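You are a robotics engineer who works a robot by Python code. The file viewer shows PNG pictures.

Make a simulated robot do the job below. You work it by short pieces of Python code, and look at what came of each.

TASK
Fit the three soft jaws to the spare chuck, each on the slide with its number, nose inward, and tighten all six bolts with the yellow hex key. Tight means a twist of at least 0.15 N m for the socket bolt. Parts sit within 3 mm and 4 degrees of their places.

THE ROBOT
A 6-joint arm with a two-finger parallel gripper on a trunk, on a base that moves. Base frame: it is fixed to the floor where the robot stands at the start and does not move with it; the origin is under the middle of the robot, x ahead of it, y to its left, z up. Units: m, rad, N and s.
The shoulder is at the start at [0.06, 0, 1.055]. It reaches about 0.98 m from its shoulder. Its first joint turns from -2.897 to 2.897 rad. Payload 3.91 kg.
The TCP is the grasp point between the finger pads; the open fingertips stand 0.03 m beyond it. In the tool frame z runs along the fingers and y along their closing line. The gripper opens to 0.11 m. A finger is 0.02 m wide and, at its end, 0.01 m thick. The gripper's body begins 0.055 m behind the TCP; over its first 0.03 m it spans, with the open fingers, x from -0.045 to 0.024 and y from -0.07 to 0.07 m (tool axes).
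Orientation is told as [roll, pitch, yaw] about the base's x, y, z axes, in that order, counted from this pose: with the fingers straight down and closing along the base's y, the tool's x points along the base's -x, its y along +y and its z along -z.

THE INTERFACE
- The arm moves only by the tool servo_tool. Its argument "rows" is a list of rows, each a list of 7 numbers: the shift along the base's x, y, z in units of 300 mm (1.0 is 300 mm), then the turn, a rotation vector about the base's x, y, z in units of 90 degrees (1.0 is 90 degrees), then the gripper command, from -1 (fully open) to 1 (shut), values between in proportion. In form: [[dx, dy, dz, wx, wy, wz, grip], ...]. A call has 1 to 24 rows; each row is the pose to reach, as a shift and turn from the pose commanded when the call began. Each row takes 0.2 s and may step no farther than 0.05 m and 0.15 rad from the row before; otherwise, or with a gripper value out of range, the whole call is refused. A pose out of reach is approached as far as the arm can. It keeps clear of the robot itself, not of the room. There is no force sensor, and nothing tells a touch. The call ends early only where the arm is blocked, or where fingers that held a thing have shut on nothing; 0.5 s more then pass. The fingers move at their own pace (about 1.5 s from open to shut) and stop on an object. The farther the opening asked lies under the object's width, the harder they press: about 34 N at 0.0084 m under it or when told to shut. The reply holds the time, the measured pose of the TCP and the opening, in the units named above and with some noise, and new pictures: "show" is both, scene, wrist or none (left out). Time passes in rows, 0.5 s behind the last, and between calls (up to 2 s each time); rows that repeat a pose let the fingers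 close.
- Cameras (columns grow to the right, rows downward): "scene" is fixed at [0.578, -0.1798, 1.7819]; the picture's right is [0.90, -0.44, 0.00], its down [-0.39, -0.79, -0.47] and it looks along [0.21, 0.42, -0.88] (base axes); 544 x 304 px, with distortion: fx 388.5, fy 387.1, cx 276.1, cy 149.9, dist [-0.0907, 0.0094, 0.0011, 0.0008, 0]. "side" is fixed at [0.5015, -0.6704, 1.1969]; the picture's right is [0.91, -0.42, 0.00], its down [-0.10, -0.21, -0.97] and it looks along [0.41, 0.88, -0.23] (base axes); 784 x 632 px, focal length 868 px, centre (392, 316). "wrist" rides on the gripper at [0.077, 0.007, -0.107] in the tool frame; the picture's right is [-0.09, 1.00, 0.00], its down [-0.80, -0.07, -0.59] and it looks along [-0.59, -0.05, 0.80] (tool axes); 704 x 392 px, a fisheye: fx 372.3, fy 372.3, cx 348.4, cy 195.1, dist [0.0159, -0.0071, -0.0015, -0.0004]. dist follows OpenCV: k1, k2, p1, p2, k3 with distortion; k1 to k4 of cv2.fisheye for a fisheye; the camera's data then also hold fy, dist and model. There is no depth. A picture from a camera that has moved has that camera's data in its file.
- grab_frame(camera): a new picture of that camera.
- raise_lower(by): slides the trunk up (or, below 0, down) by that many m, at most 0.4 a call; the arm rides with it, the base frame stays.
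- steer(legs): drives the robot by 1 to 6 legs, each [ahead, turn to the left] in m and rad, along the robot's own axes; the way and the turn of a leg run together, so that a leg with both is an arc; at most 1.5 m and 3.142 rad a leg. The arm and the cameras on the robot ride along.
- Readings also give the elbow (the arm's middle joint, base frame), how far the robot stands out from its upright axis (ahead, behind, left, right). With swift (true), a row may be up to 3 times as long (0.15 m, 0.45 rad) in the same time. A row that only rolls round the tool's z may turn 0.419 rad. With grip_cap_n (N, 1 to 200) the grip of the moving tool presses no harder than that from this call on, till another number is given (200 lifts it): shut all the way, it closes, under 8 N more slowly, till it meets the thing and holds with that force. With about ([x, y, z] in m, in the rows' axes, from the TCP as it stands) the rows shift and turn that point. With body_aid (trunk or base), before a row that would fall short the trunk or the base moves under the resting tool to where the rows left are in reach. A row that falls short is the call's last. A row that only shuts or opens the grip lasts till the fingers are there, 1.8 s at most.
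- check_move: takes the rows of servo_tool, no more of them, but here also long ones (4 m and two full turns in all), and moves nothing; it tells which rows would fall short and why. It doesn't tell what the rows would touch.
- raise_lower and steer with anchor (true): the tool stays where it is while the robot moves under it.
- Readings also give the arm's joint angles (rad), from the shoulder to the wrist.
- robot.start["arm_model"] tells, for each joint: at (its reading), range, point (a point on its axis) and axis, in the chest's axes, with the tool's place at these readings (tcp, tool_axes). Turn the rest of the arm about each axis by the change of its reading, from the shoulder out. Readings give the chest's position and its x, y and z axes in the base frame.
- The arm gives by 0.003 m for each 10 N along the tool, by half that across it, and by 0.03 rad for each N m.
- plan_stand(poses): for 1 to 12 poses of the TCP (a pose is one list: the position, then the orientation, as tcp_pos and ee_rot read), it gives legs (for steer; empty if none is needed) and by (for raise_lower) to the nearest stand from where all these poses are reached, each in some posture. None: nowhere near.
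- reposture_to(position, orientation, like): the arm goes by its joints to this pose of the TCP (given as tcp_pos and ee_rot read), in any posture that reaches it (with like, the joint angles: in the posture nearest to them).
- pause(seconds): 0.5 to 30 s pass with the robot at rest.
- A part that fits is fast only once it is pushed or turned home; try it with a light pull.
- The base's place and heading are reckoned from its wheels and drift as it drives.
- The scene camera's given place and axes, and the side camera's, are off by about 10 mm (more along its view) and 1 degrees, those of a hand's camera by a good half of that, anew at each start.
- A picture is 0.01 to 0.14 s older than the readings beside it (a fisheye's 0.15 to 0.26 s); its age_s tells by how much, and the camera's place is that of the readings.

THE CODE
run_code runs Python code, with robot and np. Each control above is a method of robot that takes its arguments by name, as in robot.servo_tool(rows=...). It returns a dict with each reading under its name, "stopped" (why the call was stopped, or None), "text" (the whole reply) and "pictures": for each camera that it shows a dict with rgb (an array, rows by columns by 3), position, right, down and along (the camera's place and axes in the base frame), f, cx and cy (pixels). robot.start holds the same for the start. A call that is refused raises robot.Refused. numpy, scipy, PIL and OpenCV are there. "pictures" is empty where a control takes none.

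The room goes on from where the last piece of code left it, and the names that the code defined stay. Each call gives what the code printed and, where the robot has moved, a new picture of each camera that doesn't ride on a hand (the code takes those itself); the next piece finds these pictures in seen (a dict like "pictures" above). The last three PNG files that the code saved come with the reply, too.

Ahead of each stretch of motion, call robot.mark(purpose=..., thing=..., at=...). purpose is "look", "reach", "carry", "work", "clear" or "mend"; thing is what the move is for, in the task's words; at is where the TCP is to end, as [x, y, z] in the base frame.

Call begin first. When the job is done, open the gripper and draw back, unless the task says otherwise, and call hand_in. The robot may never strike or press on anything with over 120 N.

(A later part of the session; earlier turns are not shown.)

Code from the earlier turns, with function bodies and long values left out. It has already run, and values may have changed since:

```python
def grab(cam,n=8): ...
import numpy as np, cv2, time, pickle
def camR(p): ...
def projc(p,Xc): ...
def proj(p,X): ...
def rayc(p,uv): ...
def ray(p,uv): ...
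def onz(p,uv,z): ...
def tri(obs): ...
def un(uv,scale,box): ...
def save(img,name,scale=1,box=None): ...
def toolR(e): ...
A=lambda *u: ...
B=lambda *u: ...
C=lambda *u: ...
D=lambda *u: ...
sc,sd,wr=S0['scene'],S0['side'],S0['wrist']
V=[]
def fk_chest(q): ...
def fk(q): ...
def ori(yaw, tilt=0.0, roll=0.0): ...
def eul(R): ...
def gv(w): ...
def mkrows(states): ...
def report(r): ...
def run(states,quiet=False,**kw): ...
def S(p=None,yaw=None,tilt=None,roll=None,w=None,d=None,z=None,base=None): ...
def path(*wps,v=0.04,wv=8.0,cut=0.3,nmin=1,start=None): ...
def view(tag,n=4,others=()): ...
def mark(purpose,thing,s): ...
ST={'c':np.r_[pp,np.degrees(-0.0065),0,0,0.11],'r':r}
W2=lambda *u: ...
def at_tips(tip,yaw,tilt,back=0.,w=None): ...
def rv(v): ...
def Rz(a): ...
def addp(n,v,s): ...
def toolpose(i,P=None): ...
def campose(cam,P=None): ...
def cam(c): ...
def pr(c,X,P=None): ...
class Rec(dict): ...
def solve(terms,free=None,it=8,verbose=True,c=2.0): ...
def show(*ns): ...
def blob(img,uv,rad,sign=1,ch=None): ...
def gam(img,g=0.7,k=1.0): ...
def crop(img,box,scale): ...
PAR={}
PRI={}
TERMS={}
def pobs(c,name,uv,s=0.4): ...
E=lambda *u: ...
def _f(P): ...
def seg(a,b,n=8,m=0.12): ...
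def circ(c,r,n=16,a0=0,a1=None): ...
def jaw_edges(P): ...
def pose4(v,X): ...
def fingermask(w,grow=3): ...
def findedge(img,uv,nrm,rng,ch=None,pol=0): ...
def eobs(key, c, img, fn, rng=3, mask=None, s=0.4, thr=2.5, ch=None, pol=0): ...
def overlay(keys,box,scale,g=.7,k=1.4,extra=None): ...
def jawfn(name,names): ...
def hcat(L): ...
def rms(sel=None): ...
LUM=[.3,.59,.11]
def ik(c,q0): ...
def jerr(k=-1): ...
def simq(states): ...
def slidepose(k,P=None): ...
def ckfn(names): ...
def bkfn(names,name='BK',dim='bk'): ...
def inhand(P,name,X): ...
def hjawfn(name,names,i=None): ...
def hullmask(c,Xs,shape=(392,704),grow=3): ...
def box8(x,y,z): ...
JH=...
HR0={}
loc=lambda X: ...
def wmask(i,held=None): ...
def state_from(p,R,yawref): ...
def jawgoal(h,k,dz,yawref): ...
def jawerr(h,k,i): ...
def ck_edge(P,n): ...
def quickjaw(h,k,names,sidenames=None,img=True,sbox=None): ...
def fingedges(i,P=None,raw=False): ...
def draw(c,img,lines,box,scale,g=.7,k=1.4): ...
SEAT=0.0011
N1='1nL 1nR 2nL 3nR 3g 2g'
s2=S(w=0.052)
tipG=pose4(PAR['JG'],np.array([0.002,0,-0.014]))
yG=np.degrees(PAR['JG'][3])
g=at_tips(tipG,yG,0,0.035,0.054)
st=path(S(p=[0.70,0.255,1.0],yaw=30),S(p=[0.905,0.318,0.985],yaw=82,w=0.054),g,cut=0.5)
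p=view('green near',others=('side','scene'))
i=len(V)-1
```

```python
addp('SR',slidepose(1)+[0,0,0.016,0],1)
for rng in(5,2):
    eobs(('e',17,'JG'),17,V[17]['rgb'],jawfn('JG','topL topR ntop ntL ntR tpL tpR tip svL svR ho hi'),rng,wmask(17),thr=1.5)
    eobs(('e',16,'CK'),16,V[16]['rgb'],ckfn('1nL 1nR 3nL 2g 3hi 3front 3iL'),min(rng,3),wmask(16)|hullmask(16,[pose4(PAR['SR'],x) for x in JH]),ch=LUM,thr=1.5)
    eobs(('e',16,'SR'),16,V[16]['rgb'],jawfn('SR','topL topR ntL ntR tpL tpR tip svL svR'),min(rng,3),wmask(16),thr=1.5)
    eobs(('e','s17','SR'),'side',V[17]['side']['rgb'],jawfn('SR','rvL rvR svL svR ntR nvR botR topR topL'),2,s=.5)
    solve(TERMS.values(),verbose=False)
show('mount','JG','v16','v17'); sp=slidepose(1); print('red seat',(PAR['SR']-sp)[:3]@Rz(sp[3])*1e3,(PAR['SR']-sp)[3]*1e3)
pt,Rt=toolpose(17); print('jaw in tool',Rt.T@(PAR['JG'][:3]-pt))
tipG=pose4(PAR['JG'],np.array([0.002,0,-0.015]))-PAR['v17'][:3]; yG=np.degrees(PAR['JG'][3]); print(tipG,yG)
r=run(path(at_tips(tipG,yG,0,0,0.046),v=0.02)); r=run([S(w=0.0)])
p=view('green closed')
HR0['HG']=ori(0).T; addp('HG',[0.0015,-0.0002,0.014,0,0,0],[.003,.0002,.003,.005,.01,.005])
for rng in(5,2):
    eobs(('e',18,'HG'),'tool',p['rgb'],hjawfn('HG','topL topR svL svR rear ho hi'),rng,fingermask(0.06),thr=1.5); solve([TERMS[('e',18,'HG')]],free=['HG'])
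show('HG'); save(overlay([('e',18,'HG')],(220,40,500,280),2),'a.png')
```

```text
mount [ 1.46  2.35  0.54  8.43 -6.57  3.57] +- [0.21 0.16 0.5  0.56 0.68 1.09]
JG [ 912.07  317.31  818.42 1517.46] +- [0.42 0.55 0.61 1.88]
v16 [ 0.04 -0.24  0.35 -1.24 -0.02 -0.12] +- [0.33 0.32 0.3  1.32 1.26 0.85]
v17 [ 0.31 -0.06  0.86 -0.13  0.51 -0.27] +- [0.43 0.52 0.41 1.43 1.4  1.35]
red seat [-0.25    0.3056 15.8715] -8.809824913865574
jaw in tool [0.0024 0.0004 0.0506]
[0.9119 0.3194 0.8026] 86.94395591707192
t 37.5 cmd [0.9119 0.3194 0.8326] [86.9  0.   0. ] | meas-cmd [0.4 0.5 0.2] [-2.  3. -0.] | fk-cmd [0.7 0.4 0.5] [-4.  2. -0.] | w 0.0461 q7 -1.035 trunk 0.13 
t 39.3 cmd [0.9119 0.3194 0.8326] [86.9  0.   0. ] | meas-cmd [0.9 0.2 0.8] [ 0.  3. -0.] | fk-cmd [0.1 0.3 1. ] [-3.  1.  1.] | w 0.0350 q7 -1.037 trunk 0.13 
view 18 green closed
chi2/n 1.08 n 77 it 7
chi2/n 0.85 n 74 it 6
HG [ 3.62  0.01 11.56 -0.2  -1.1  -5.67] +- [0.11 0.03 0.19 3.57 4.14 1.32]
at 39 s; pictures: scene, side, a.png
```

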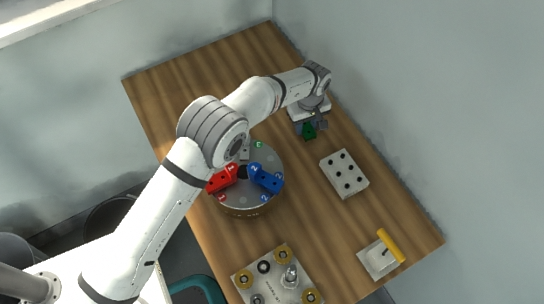

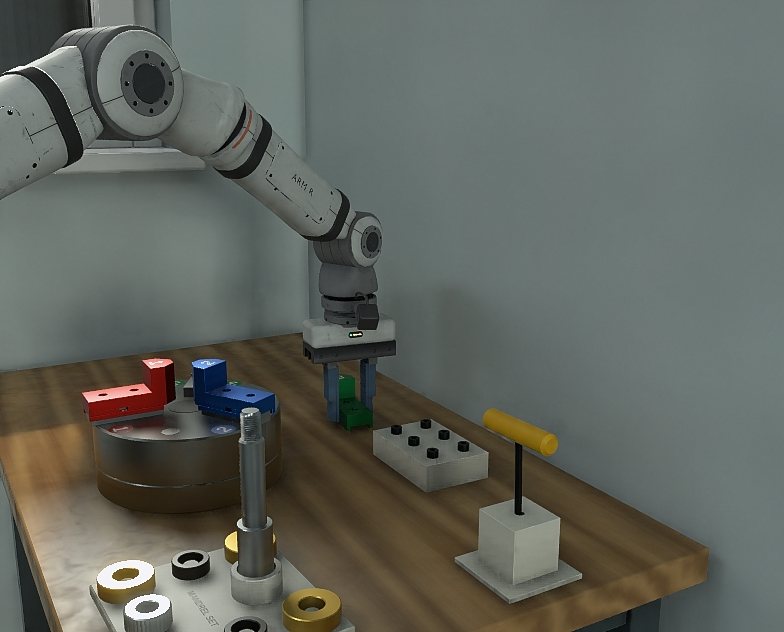

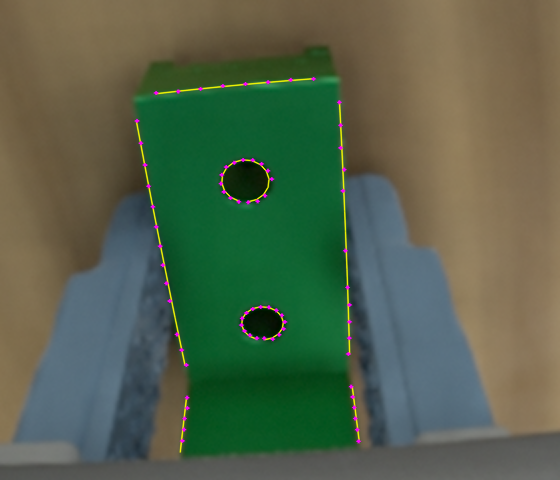

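```python
g=jawgoal('HG',3,0.012+SEAT,-115); g[4]=g[5]=0; print(g)
mark('carry','soft jaw 3 (green)',S(base=g,d=[0,0,-0.012]))
st=path(S(d=[0,0,0.04],yaw=84),S(p=[0.87,0.325,0.97],yaw=20),S(p=[0.745,0.32,0.975],yaw=-75),cut=0.5,wv=8.5); print(len(st),simq(st+[g])[-1])
r=run(st)
p=view('green mid',others=('side',)); addp('v19',np.zeros(6),[.001]*3+[.002]*3)
r=run(path(S(base=g,d=[0.002,0.002,0.03]),g,cut=0.5,v=0.025)); print(jerr())
p=view('green over',others=('side',)); i=len(V)-1; addp('v%d'%i,np.zeros(6),[.001]*3+[.0015]*3)
save(np.vstack([gam(V[-2]['rgb'],.8,1.2)[:280],gam(p['rgb'],.8,1.2)[:280]]),'w.png',1.5)
```

```text
[   0.716     0.2982    0.9301 -115.731     0.        0.        0.    ]
23 [-0.626   0.5288  0.      1.8647  0.0002  0.748   2.6393]
t 44.3 cmd [0.745 0.32  0.975] [-75.   0.   0.] | meas-cmd [ 0.4 -0.9  0.5] [-1.  4. -0.] | fk-cmd [ 0.1 -0.8  0.4] [ 1.  5. -1.] | w 0.0350 q7 1.925 trunk 0.13 
view 19 green mid
t 46.5 cmd [0.716  0.2982 0.9301] [-115.7    0.     0. ] | meas-cmd [ 1.   2.  -1.2] [-4.  2. -0.] | fk-cmd [-0.3  0.7 -0.1] [-4.  3. -1.] | w 0.0350 q7 2.644 trunk 0.13 
[-2.   2.2  0.  -3.7 -2.2  6.   4.7]
view 20 green over
at 47 s; pictures: scene, side, w.png
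```

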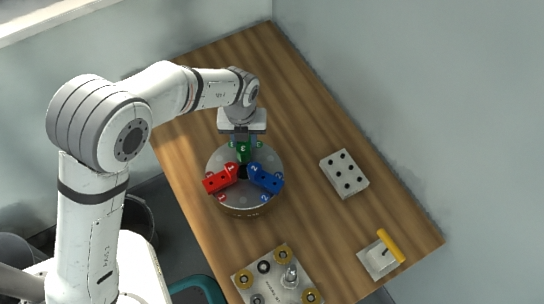

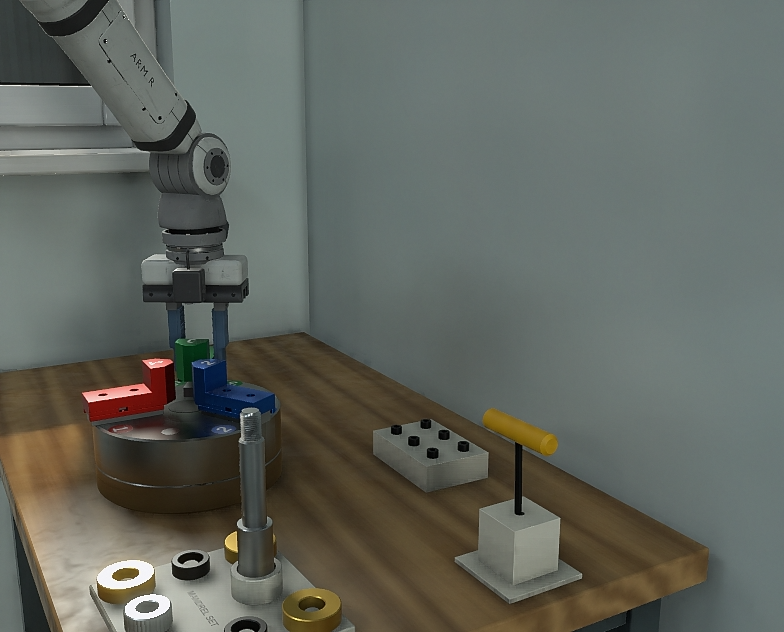

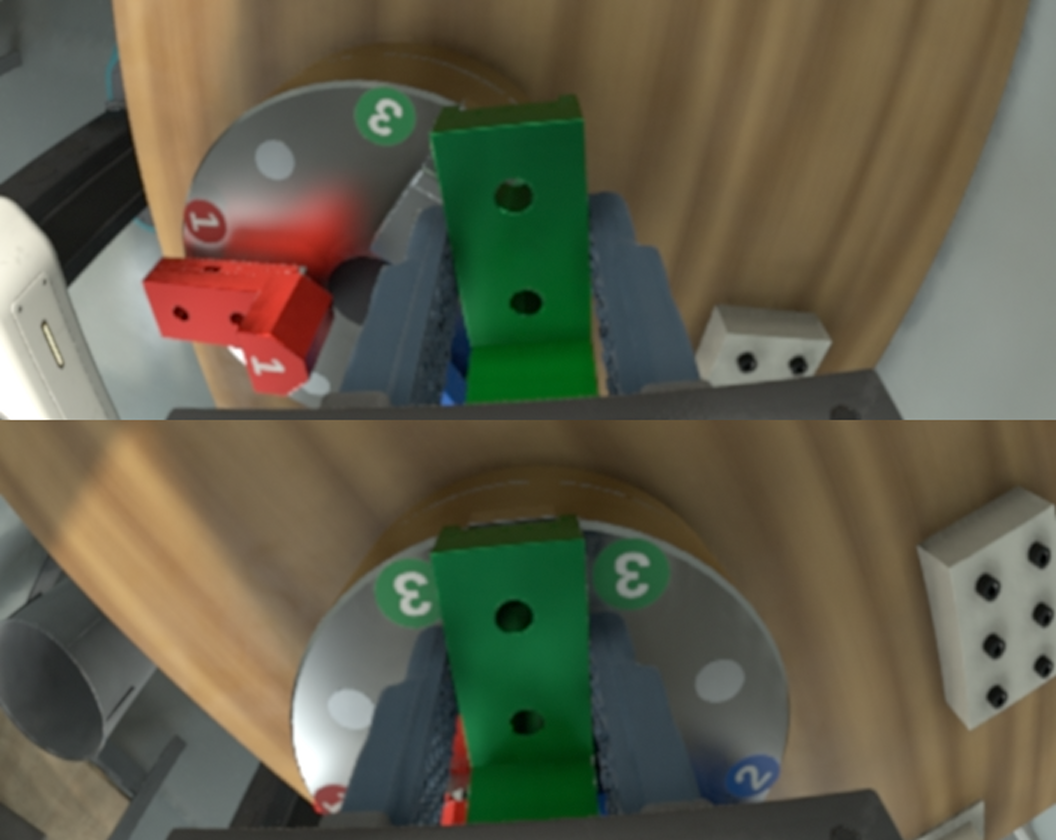

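```python
N3='3nL 3nR 2nR 1g 2g'
for rng in(5,3,2):
    eobs(('e',20,'CK'),20,V[20]['rgb'],ckfn(N3),min(rng,4),wmask(20,'HG'),thr=1.5)
    eobs(('e',19,'CK'),19,V[19]['rgb'],ckfn('3nR 2g 1nL'),min(rng,3),wmask(19,'HG'),thr=1.5)
    eobs(('e',19,'SR'),19,V[19]['rgb'],jawfn('SR','rear rvL tpR ntR'),min(rng,3),wmask(19,'HG'),thr=1.5,s=.6)
    eobs(('e',20,'BK'),20,V[20]['rgb'],bkfn('b3 v0 t0 t2'),rng,wmask(20,'HG'),thr=1.5,s=.6)
    for j in(19,20): eobs(('e',j,'HG'),'tool',V[j]['rgb'],hjawfn('HG','topL topR svL svR rear ho hi ch rvL rvR'),min(rng,3),thr=1.5)
    eobs(('e','s20','HG'),'side',V[20]['side']['rgb'],hjawfn('HG','nvR ntop tip',20),min(rng,3),s=.5)
    eobs(('e','s19','HG'),'side',V[19]['side']['rgb'],hjawfn('HG','nvR ntR tip rvR',19),min(rng,3),s=.5)
    solve(TERMS.values(),verbose=False,it=5)
show('mount','CK','BK','HG','v19','v20'); rms(lambda k:k[1] in(19,20,'s19','s20'))
jawerr('HG',3,20)
save(hcat([overlay([('e',20,'CK'),('e',20,'HG')],(205,45,530,275),3),overlay([('e','s19','HG')],(180,285,290,370),4)]),'a.png')
```

```text
mount [ 1.44  2.32  0.58  8.46 -6.36  3.5 ] +- [0.21 0.15 0.49 0.51 0.64 1.02]
CK [686.67 236.29 890.48  80.33] +- [0.23 0.24 0.51 1.05]
BK [937.08 146.64 828.52  66.62] +- [0.37 0.36 0.53 2.  ]
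HG [ 3.17 -0.05 12.24  6.9  -7.89 -1.85] +- [0.17 0.07 0.48 2.38 2.26 1.28]
v19 [ 0.54  1.48 -0.2  -0.48  1.1   0.63] +- [0.3  0.4  0.34 1.76 1.27 1.04]
v20 [ 0.47 -0.06 -0.2   0.27 -0.43  0.21] +- [0.28 0.34 0.25 1.08 0.97 0.71]
{('e', 20, 'CK'): 0.84, ('e', 19, 'CK'): 0.97, ('e', 19, 'SR'): 0.85, ('e', 20, 'BK'): 0.25, ('e', 19, 'HG'): 1.08, ('e', 20, 'HG'): 1.52, ('e', 's20', 'HG'): 2.47, ('e', 's19', 'HG'): 1.61}
jaw vs seat (along,left,up) mm [-0.33 -0.16 12.09] rot mrad [ -7.5 -12.1  -4.9]
at 47 s; pictures: a.png
```

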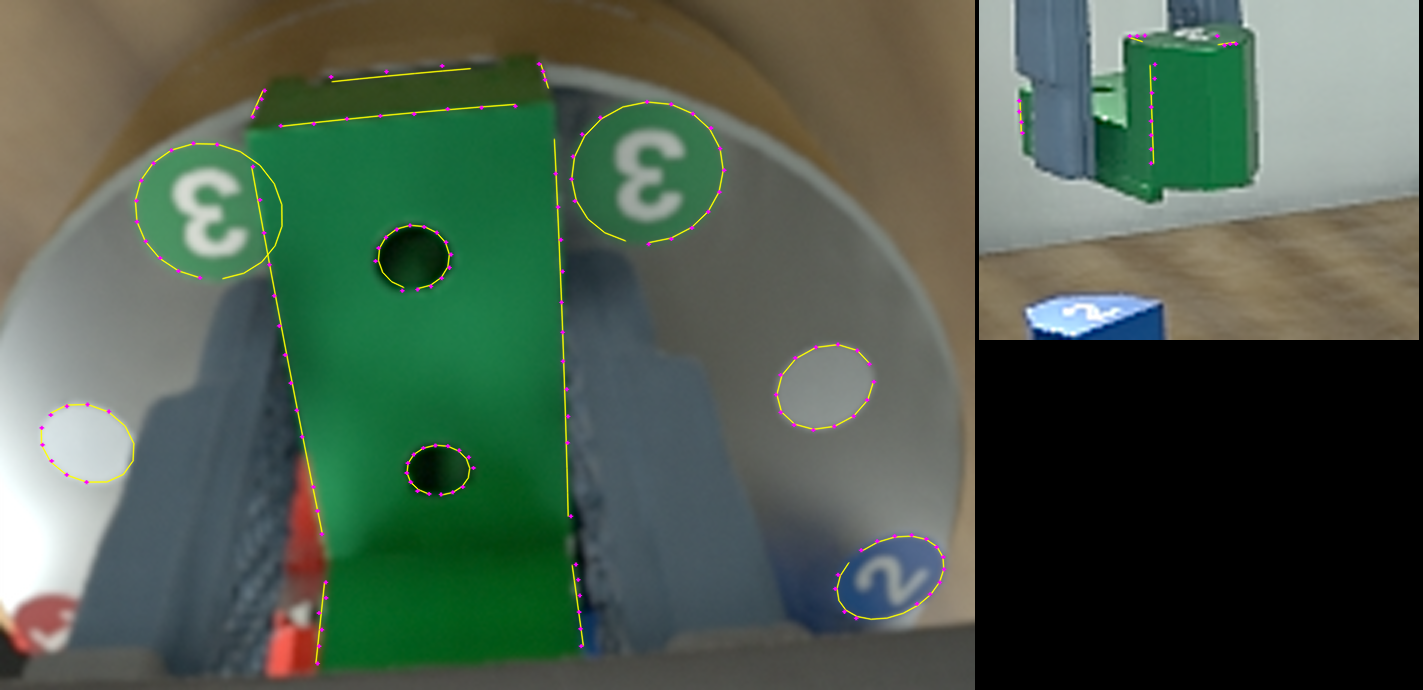

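```python
TERMS.pop(('e','s20','HG'));TERMS.pop(('e','s19','HG'))
solve(TERMS.values(),verbose=False,it=5); show('HG'); jawerr('HG',3,20)
HJ='topL topR svL svR rear'
r=run([S(d=np.array([0,0,-0.0045])*u,yaw=ST['c'][3]+0.3*u) for u in(.4,.8,1)])
e,a=quickjaw('HG',3,N3,img=False)
if np.hypot(e[0],e[1])<0.0012:
    d=-Rz(slidepose(3)[3])@np.r_[e[:2],0]
    r=run([S(d=d+[0,0,-z]) for z in np.array([.1,.25,.45,.68,.88,1])*(e[2]+0.0005)])
    e=quickjaw('HG',3,N3,sbox=(150,335,250,425))
```

```text
HG [  3.29  -0.03  12.03   5.03 -10.81  -2.36] +- [0.18 0.07 0.48 2.42 2.37 1.29]
jaw vs seat (along,left,up) mm [-0.62 -0.07 12.53] rot mrad [ -6.5 -15.4  -4.5]
t 47.4 cmd [0.716  0.2982 0.9256] [-115.4    0.     0. ] | meas-cmd [1.  0.3 1.2] [-3.  0.  3.] | fk-cmd [-0.1  0.2  1. ] [-3.  2.  5.] | w 0.0350 q7 2.632 trunk 0.13 
view 21 jaw 3
v21 [ 0.45  0.16  0.42  0.05 -0.59 -0.28] +- [0.09 0.1  0.13 0.91 0.88 0.69]
jaw vs seat (along,left,up) mm [-0.29  0.07  9.52] rot mrad [ -4.9 -14.3   6.3]
in-hand resid px {'topL': -0.7, 'topR': 0.1, 'rear': 0.2}
t 48.7 cmd [0.7159 0.298  0.9156] [-115.4    0.     0. ] | meas-cmd [1.3 0.7 3.1] [-2. -2.  4.] | fk-cmd [0.1 0.4 4. ] [-0. -2.  3.] | w 0.0350 q7 2.634 trunk 0.13 
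view 22 jaw 3
v22 [ 0.31 -0.36 -0.88  0.57  0.44  0.18] +- [0.08 0.1  0.15 0.91 0.9  0.7 ]
jaw vs seat (along,left,up) mm [0.17 0.19 1.17] rot mrad [-3.6 -9.9  4.8]
in-hand resid px {'topL': -0.9, 'topR': 0.4, 'rear': 0.5}
at 49 s; pictures: scene, side, a.png
```

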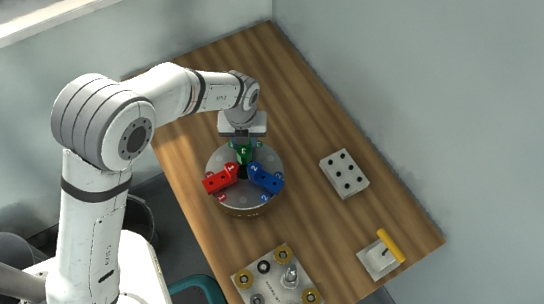

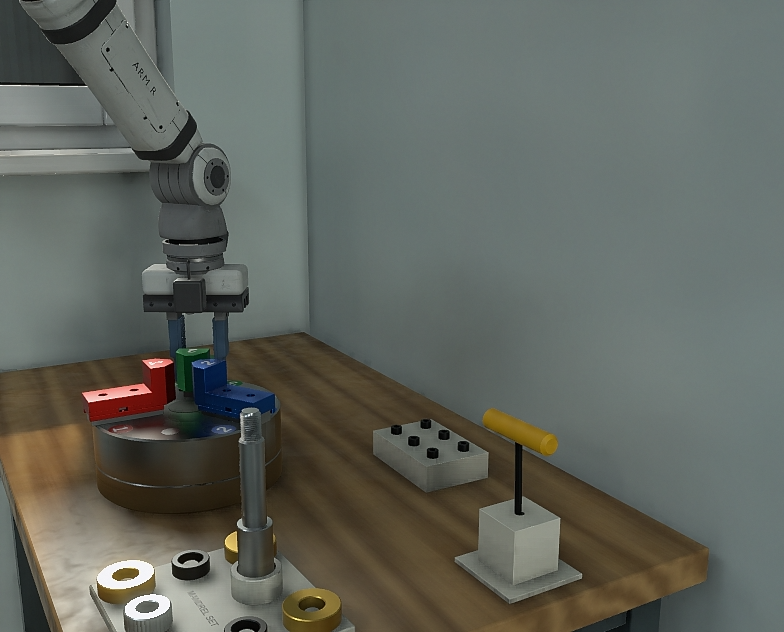

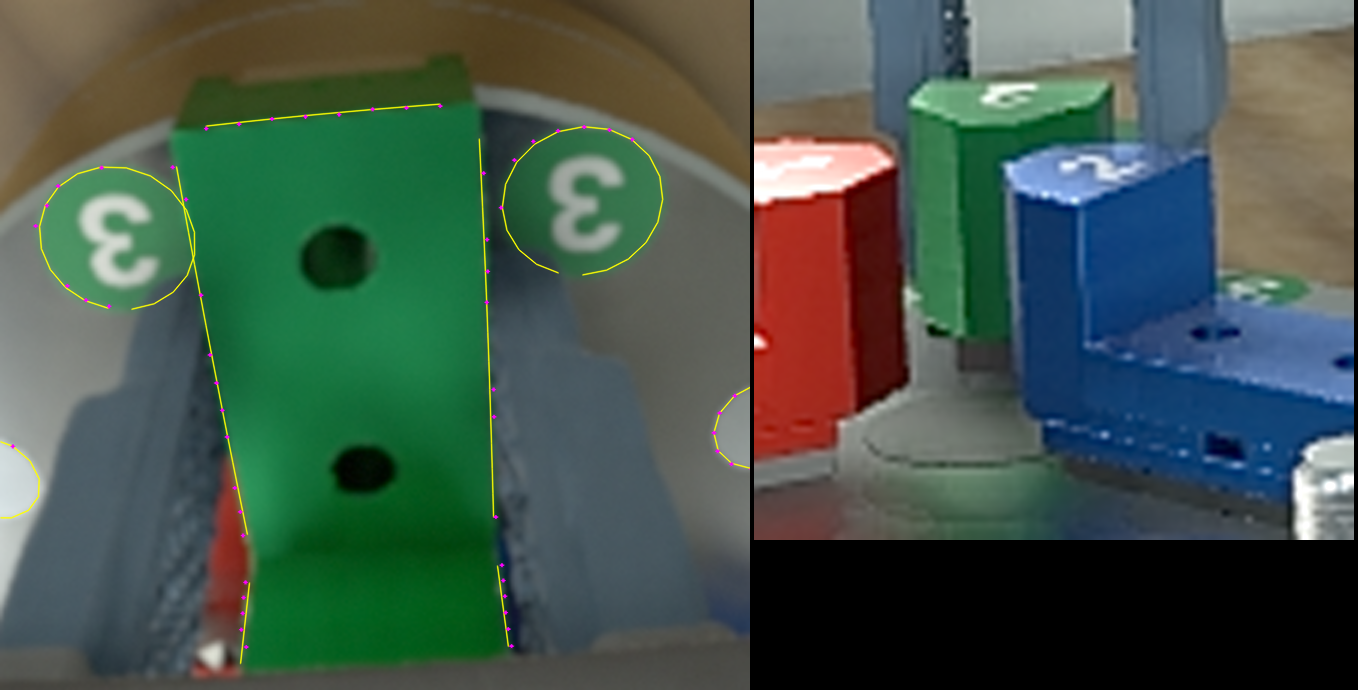

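```python
g=S(d=[0,0,0.06],w=0.052)
mark('clear','soft jaw 3 (green)',g)
s1=S(d=[0,0,0.002]); s2=S(d=[0,0,0.002],w=0.052)
r=run([s1,s2]+path(g,start=s2,v=0.03))
p=view('green released',others=('side',)); i=len(V)-1; addp('v%d'%i,np.zeros(6),[.001]*3+[.0015]*3)
BL=np.array([[-.02,.04,0],[.02,.04,0],[-.02,0,0],[.02,0,0],[-.02,-.04,0],[.02,-.04,0]])
BP=pose4(PAR['BK'],BL); print(BP); print(np.array([PAR['B%d'%j] for j in range(6)])-BP)
mark('reach','socket bolt',at_tips(BP[0]+[0,0,.001],-115.4,0))
g=at_tips(BP[0]+[0,0,0.02],-115.4,0,0,0.028)
st=path(S(base=g,z=0.975),g,cut=0.55); print(np.array(st)[:,:4].round(3))
r=run(st)
p=view('bolt0 near',8,others=('side',)); i=len(V)-1; addp('v%d'%i,np.zeros(6),[.001]*3+[.0015]*3)
save(np.vstack([gam(V[-2]['rgb'],.8,1.2)[:280],gam(p['rgb'],.55,1.2)[:280]]),'w.png',1.8)
```

```text
t 51.4 cmd [0.7159 0.298  0.9756] [-115.4    0.     0. ] | meas-cmd [-0.9  0.4 -0.3] [-2. -2.  4.] | fk-cmd [-1.1 -0.5 -0.3] [-2. -1.  2.] | w 0.0519 q7 2.634 trunk 0.13 
view 23 green released
[[0.9145 0.1852 0.8285]
 [0.9544 0.1878 0.8285]
 [0.9171 0.1453 0.8285]
 [0.957  0.1479 0.8285]
 [0.9198 0.1054 0.8285]
 [0.9597 0.108  0.8285]]
[[ 0.     -0.0001  0.0084]
 [-0.     -0.      0.0086]
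 [-0.0002 -0.0004  0.0085]
 [-0.0002 -0.0002  0.0085]
 [-0.0001 -0.0002  0.0087]
 [ 0.0001  0.0004  0.0086]]
[[   0.729    0.29     0.976 -115.429]
 [   0.756    0.275    0.975 -115.425]
 [   0.789    0.256    0.975 -115.42 ]
 [   0.822    0.238    0.975 -115.414]
 [   0.855    0.219    0.971 -115.409]
 [   0.887    0.201    0.961 -115.404]
 [   0.912    0.187    0.937 -115.4  ]
 [   0.914    0.185    0.907 -115.4  ]
 [   0.914    0.185    0.888 -115.4  ]
 [   0.914    0.185    0.88  -115.4  ]
 [   0.914    0.185    0.878 -115.4  ]]
t 54.1 cmd [0.9145 0.1852 0.8785] [-115.4    0.     0. ] | meas-cmd [0.  1.1 0.4] [-4.  5.  2.] | fk-cmd [0.  1.4 1.5] [0. 4. 0.] | w 0.0281 q7 2.306 trunk 0.13 
view 24 bolt0 near
at 54 s; pictures: scene, side, w.png
```

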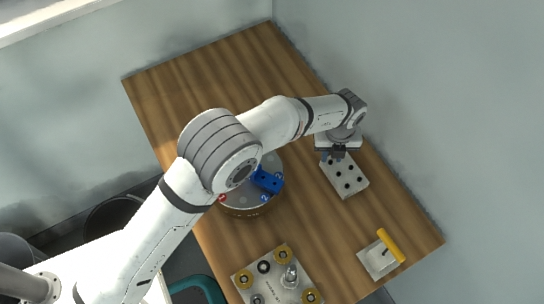

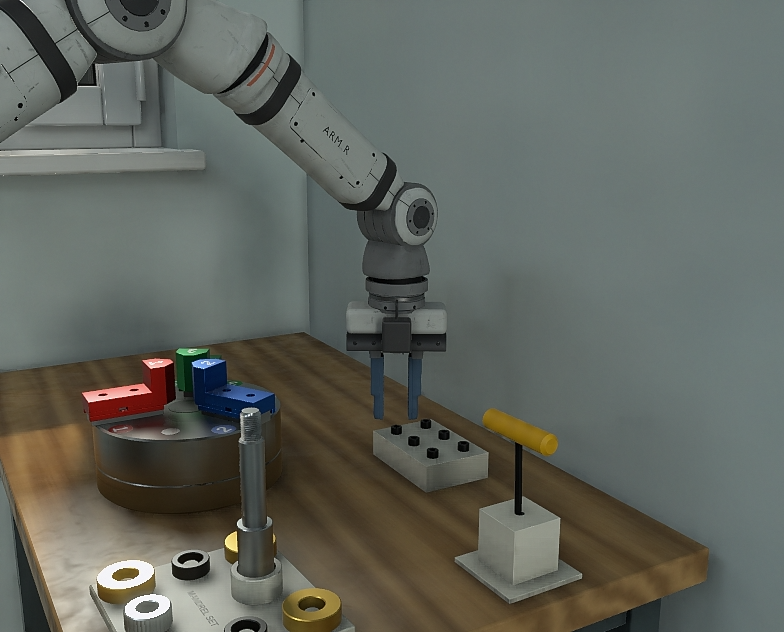

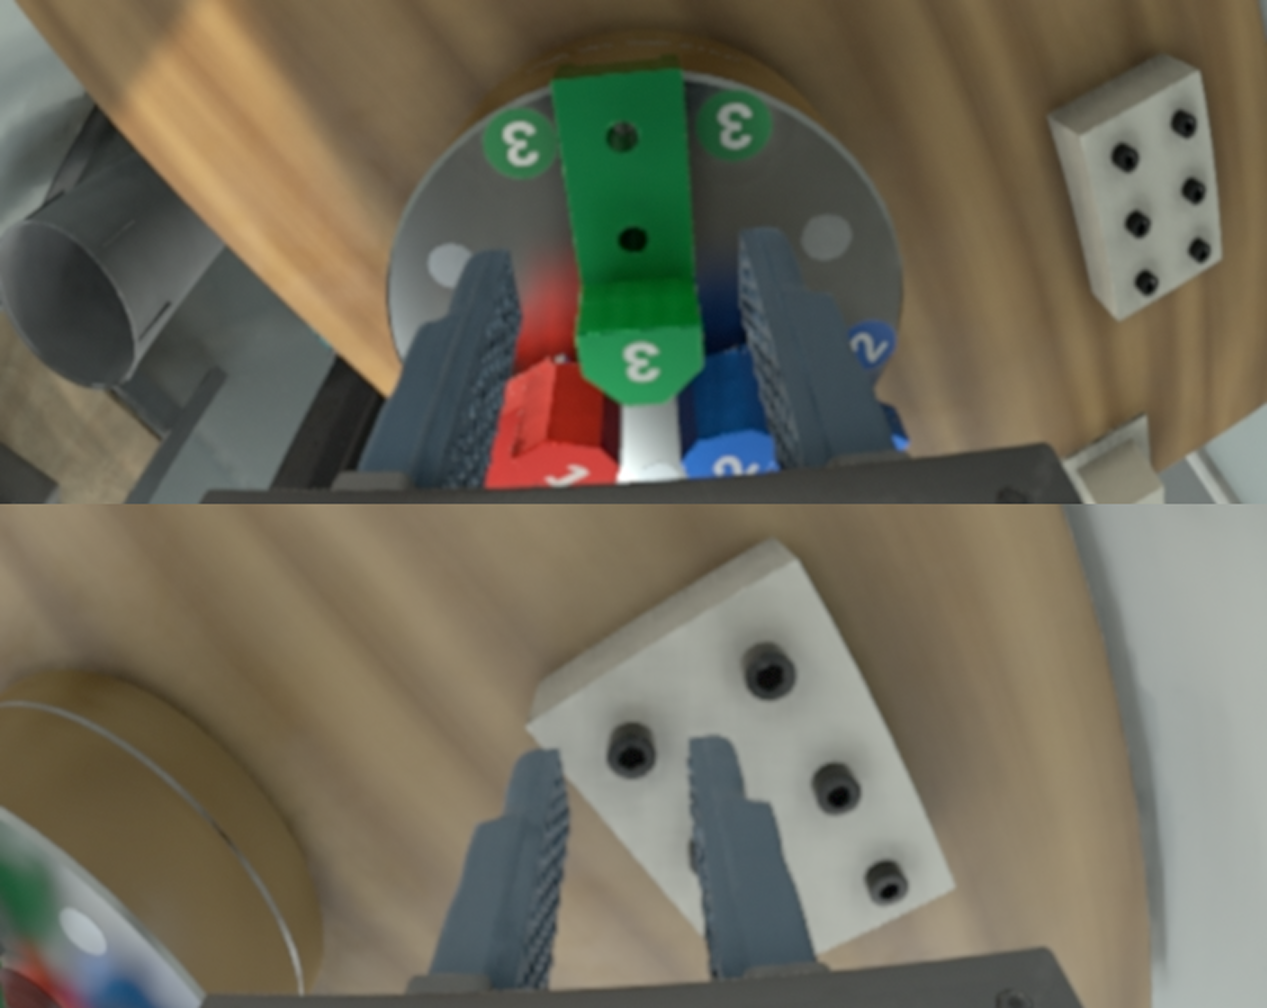

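```python
lib6 = r'''
def cylsil(top,r,h,cp,n=11,parts='tbs'):
    a=np.arctan2(top[1]-cp[1],top[0]-cp[0]); dz=np.array([0,0,h]); t=np.array([-np.sin(a),np.cos(a),0])*r; L=[]
    if 't' in parts: L.append(circ(top-[0,0,0.0004*np.sign(h)],r,n,a-1.4,a+1.4))
    if 'b' in parts: L.append(circ(top-dz,r,n,a+np.pi-1.4,a+np.pi+1.4))
    if 's' in parts: L+=[seg(top+t,top+t-dz,max(3,int(abs(h)/.002))),seg(top-t,top-t-dz,max(3,int(abs(h)/.002)))]
    return L
def boltfn(c,name,parts='tbs'): return lambda P:cylsil(P[name],P['bolt'][0],P['bolt'][1],campose(c,P)[0],parts=parts)
'''
open('lib6.py','w').write(lib6); exec(lib6)
addp('bolt',[.0065,.008],.001); addp('SG',slidepose(3)+[0,0,0.016,0],1)
for j in range(6): TERMS.pop(('p','side','B%d'%j)); TERMS.pop(('p','scene','B%d'%j))
TERMS['boltz']=lambda P:np.array([P['B%d'%j][2]-P['bolt'][1]-P['BK'][2] for j in range(6)])/0.0001
for rng in(4,2):
    eobs(('e',24,'BK'),24,V[24]['rgb'],bkfn('t0 t1 t2 t3'),rng,wmask(24),ch=LUM,s=.5)
    eobs(('e',23,'BK'),23,V[23]['rgb'],bkfn('t1 t2 b3 b0'),rng,wmask(23),ch=LUM,s=.5)
    eobs(('e',23,'CK'),23,V[23]['rgb'],ckfn(N3),min(rng,3),wmask(23),thr=1.5)
    eobs(('e',23,'SG'),23,V[23]['rgb'],jawfn('SG','topL topR rear ntop ntL ntR tpL tpR tip hi'),min(rng,3),wmask(23),thr=1.5)
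    eobs(('e','s24','SG'),'side',V[24]['side']['rgb'],jawfn('SG','ntop tip nvR'),2,s=.5,ch=LUM)
    for j in(0,1,3,5): eobs(('e',24,'B%d'%j),24,V[24]['rgb'],boltfn(24,'B%d'%j),rng,wmask(24),ch=LUM)
    for j in range(6):
        eobs(('e','side','B%d'%j),'side',sd['rgb'],boltfn('side','B%d'%j),2,ch=LUM,s=.6)
    solve(TERMS.values(),verbose=False,it=4)
show('mount','bolt','BK','B0','v23','v24'); sp=slidepose(3); print('green seat',(PAR['SG']-sp)[:3]@Rz(sp[3])*1e3,(PAR['SG']-sp)[3]*1e3)
print(np.array([PAR['B%d'%j] for j in range(6)])-pose4(PAR['BK'],BL))
pt,Rt=toolpose(24); print('bolt in tool',Rt.T@(PAR['B0']-pt))
save(overlay([('e',24,'B0'),('e',24,'B1'),('e',24,'B3')],(325,70,490,180),6,g=.6,k=2.5),'a.png')
```

```text
Traceback (most recent call last):
  File "code38", line 23, in <module>
    solve(TERMS.values(),verbose=False,it=4)
    ~~~~~^^^^^^^^^^^^^^^^^^^^^^^^^^^^^^^^^^^
IndexError: boolean index did not match indexed array along axis 0; size of axis is 28 but size of corresponding boolean axis is 30
at 54 s; pictures: none, as the robot has not moved
```

```python
lib6=lib6.replace("max(3,int(abs(h)/.002))","ns").replace("parts='tbs'):\n    a=","parts='tbs',ns=4):\n    a=")
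open('lib6.py','w').write(lib6); exec(lib6)
for rng in(4,2):
    eobs(('e',24,'BK'),24,V[24]['rgb'],bkfn('t0 t1 t2 t3'),rng,wmask(24),ch=LUM,s=.5)
    eobs(('e',23,'BK'),23,V[23]['rgb'],bkfn('t1 t2 b3 b0'),rng,wmask(23),ch=LUM,s=.5)
    eobs(('e',23,'CK'),23,V[23]['rgb'],ckfn(N3),min(rng,3),wmask(23),thr=1.5)
    eobs(('e',23,'SG'),23,V[23]['rgb'],jawfn('SG','topL topR rear ntop ntL ntR tpL tpR tip hi'),min(rng,3),wmask(23),thr=1.5)
    eobs(('e','s24','SG'),'side',V[24]['side']['rgb'],jawfn('SG','ntop tip nvR'),2,s=.5,ch=LUM)
    for j in(0,1,3,5): eobs(('e',24,'B%d'%j),24,V[24]['rgb'],boltfn(24,'B%d'%j),rng,wmask(24),ch=LUM)
    for j in range(6):
        eobs(('e','side','B%d'%j),'side',sd['rgb'],boltfn('side','B%d'%j),2,ch=LUM,s=.6)
    solve(TERMS.values(),verbose=False,it=4)
show('mount','bolt','BK','B0','v23','v24'); sp=slidepose(3); print('green seat',(PAR['SG']-sp)[:3]@Rz(sp[3])*1e3,(PAR['SG']-sp)[3]*1e3)
print(np.array([PAR['B%d'%j] for j in range(6)])-pose4(PAR['BK'],BL))
pt,Rt=toolpose(24); print('bolt in tool',Rt.T@(PAR['B0']-pt))
save(overlay([('e',24,'B0'),('e',24,'B1'),('e',24,'B3')],(325,70,490,180),6,g=.6,k=2.5),'a.png')
```

```text
mount [ 1.5   2.38  0.56  8.65 -6.48  3.63] +- [0.2  0.14 0.48 0.47 0.63 0.96]
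bolt [6.23 7.9 ] +- [0.03 0.11]
BK [936.98 146.54 828.64  65.54] +- [0.31 0.31 0.51 1.59]
B0 [914.31 185.22 836.52] +- [0.3  0.3  0.52]
v23 [ 0.57 -0.14  0.58  0.18  0.22 -1.11] +- [0.25 0.27 0.25 1.12 0.91 0.69]
v24 [-0.16  0.21 -1.43 -0.2   0.16  0.52] +- [0.32 0.35 0.34 1.38 1.44 1.21]
green seat [-0.0836  0.1817 15.8734] 1.3767255250884958
[[-0.0001  0.0001  0.0079]
 [ 0.      0.      0.0079]
 [ 0.0001  0.0004  0.0079]
 [-0.     -0.      0.0079]
 [ 0.0002  0.0003  0.0079]
 [-0.     -0.0001  0.008 ]]
bolt in tool [-0.0014  0.0008  0.0421]
at 54 s; pictures: a.png
```

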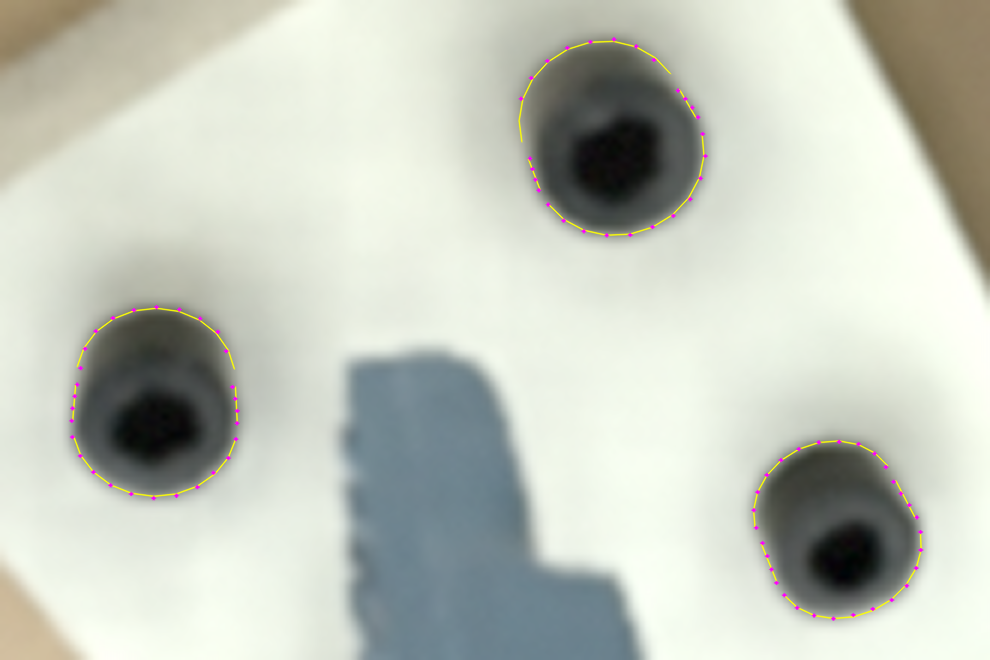

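```python
def quickblock(j,names='t0 t1 t2 t3',others=()):
    p=view('block',4,others=others); i=len(V)-1; addp('v%d'%i,np.zeros(6),[.0015]*3+[.0015]*3)
    keys=[('q',i,'BK'),('q',i,'B')]
    for rng in(5,2):
        eobs(keys[0],i,p['rgb'],bkfn(names),rng,wmask(i),ch=LUM,s=.5)
        eobs(keys[1],i,p['rgb'],boltfn(i,'B%d'%j),rng,wmask(i),ch=LUM)
        solve([TERMS.pop(k) for k in keys if k in TERMS],free=['v%d'%i],verbose=False)
    pt,Rt=toolpose(i); print('v',PAR['v%d'%i].round(4)*1e3,'bolt top in tool',(Rt.T@(PAR['B%d'%j]-pt)*1e3).round(2),'true-cmd',((pt-ST['c'][:3])*1e3).round(2))
    return keys
r=run(path(S(p=[0.9144,0.1849,0.860],w=0.022),v=0.012))
k=quickblock(0)
pt,Rt=toolpose(len(V)-1); b=Rt.T@(PAR['B0']-pt)
if abs(b[1])<0.0012 and 0.022<b[2]<0.0245:
    r=run([S(w=0.0)]); p=view('bolt0 closed',others=('side',))
save(hcat([overlay(k,(280,100,430,230),4),crop(gam(V[-1]['rgb'],.6,1.6),(280,100,430,230),4)]),'a.png')
```

```text
t 55.6 cmd [0.9144 0.1849 0.86  ] [-115.4    0.     0. ] | meas-cmd [-0.6  0.9 -0.5] [-4. -2.  3.] | fk-cmd [-0.2  0.4 -0.8] [-4. -1.  2.] | w 0.0208 q7 2.309 trunk 0.13 
view 25 block
v [ 0.6  0.4  0.1 -0.3 -0.4  0. ] bolt top in tool [-0.64 -0.24 22.8 ] true-cmd [ 0.38  0.89 -0.68]
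t 56.2 cmd [0.9144 0.1849 0.86  ] [-115.4    0.     0. ] | meas-cmd [-0.5  0.9 -0.4] [-4. -2.  3.] | fk-cmd [ 0.2  0.6 -0.2] [-4. -1.  2.] | w 0.0116 q7 2.309 trunk 0.13 
view 26 bolt0 closed
at 56 s; pictures: scene, side, a.png
```

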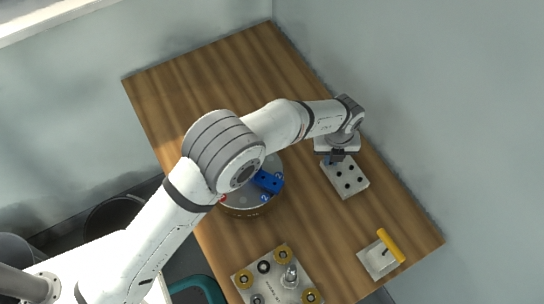

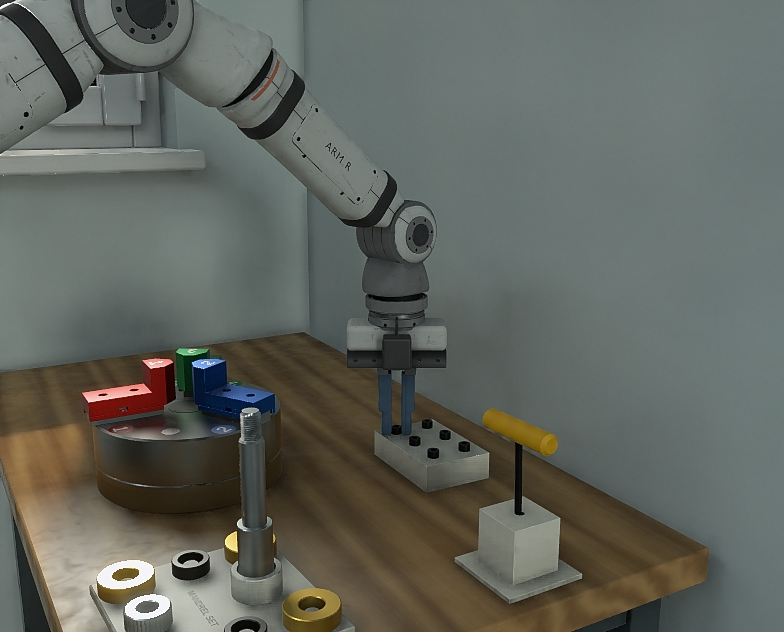

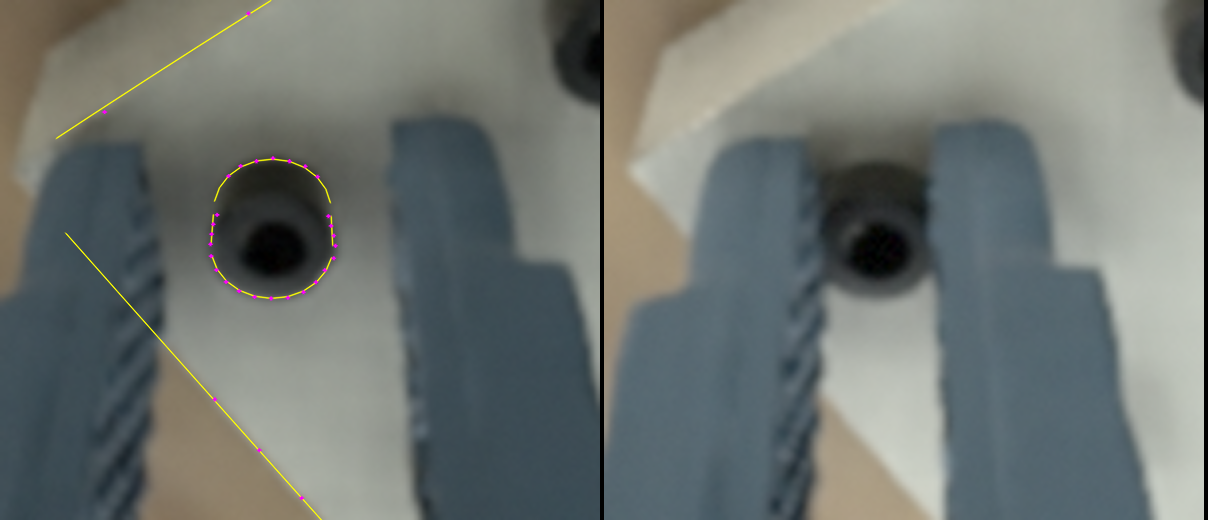

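```python
addp('BK2',PAR['BK'].copy(),[1,1,1e-4,1])
for rng in(4,2):
    eobs(('q',1),'side',V[26]['side']['rgb'],bkfn('v0 b3 t3 t2 v3 v2 b2 t1','BK2'),rng,ch=LUM,s=.6)
    addp('v26',PAR['v25'].copy(),[.0005]*3+[.001]*3)
    eobs(('q',2),26,V[26]['rgb'],bkfn('t0 t1 t2 t3','BK2'),rng+2,wmask(26),ch=LUM,s=.5)
    solve([TERMS.pop(('q',1)),TERMS.pop(('q',2))],free=['BK2','v26'])
show('BK','BK2','v26')
bx=(360,395,500,500)
save(np.vstack([hcat([crop(gam(V[24]['side']['rgb'],.7,1.3),bx,5),crop(gam(V[26]['side']['rgb'],.7,1.3),bx,5)]),hcat([crop(gam(V[j]['rgb'],.7,1.3),(230,0,580,275),2) for j in(25,26)])]),'a.png')
```

```text
chi2/n 0.32 n 90 it 4
chi2/n 0.23 n 89 it 6
BK [936.98 146.54 828.64  65.54] +- [0.31 0.31 0.51 1.59]
BK2 [937.87 145.84 828.66  57.86] +- [0.17 0.27 0.09 1.81]
v26 [ 0.26  0.85 -0.21 -0.24 -0.47 -0.05] +- [0.18 0.29 0.25 0.97 0.98 0.96]
at 56 s; pictures: a.png
```

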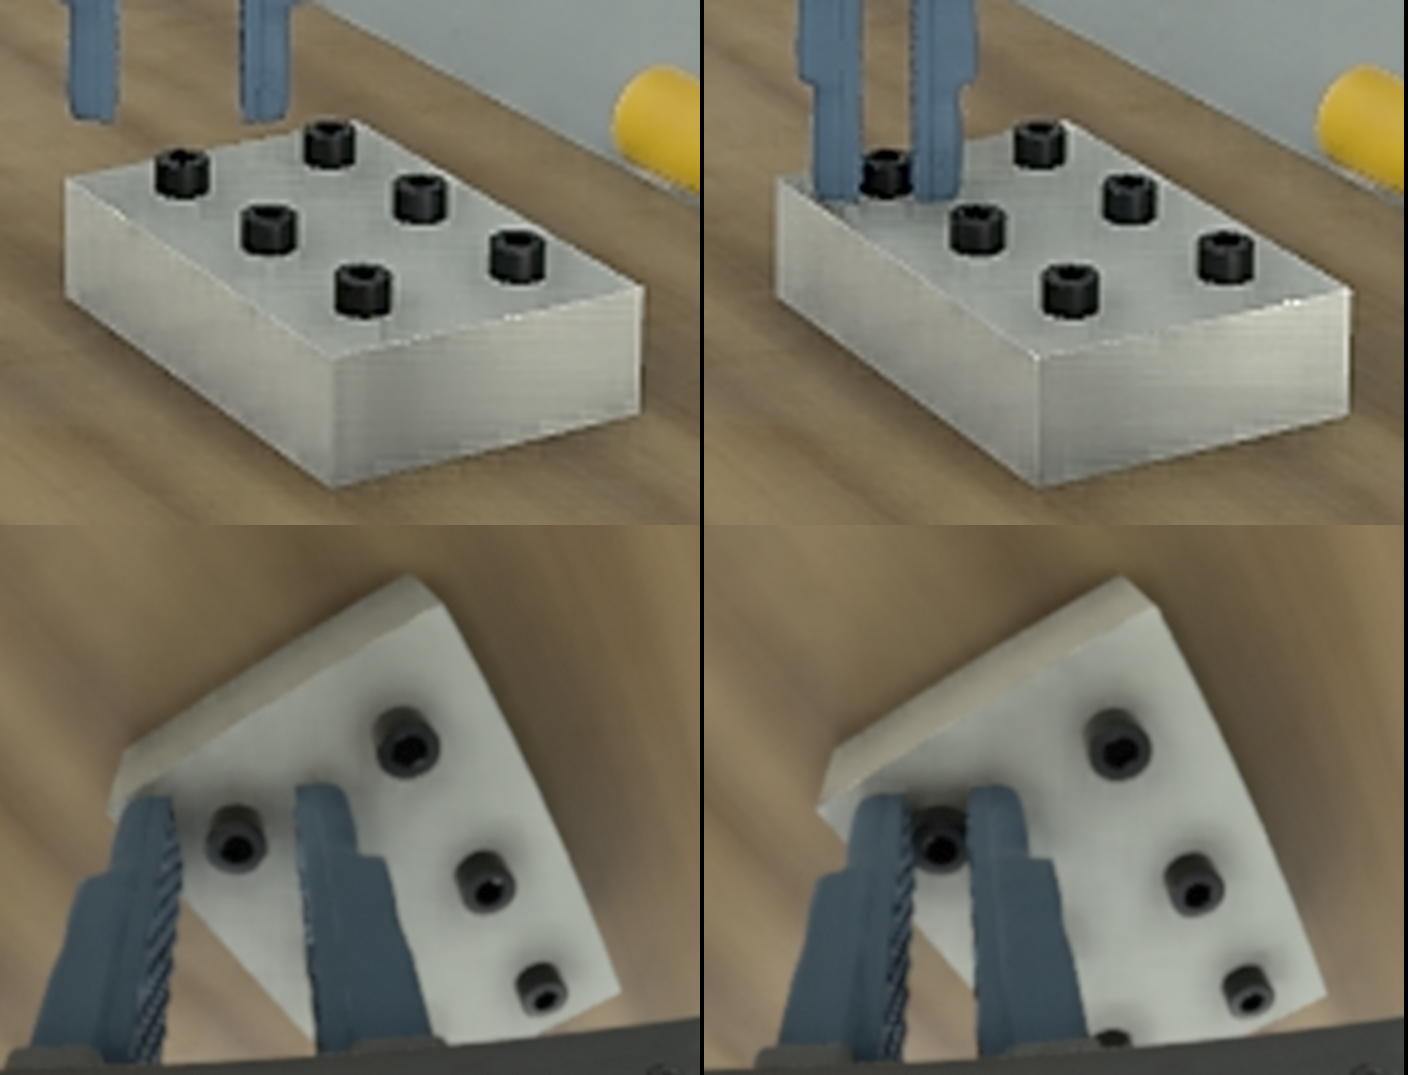

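```python
def hole(k,io): return pose4(PAR[{1:'SR',2:'SB',3:'SG'}[k]],np.array([0.016*(1 if io=='i' else -1),0,0]))
mark('carry','socket bolt',hole(3,'i')+[0,0,0.035])
r=run(path(S(d=[0,0,0.05]),v=0.012))
p=view('bolt0 lifted',6,others=('side',))
save(hcat([crop(gam(p['side']['rgb'],.7,1.3),(360,365,500,500),6),crop(gam(p['rgb'],.6,1.6),(300,90,410,210),6)]),'a.png')
```

```text
t 58.3 cmd [0.9144 0.1849 0.91  ] [-115.4    0.     0. ] | meas-cmd [0.1 0.5 2.1] [-4. -2.  3.] | fk-cmd [-0.1 -0.9  0.9] [-4. -2.  1.] | w 0.0116 q7 2.307 trunk 0.13 
view 27 bolt0 lifted
at 58 s; pictures: scene, side, a.png
```

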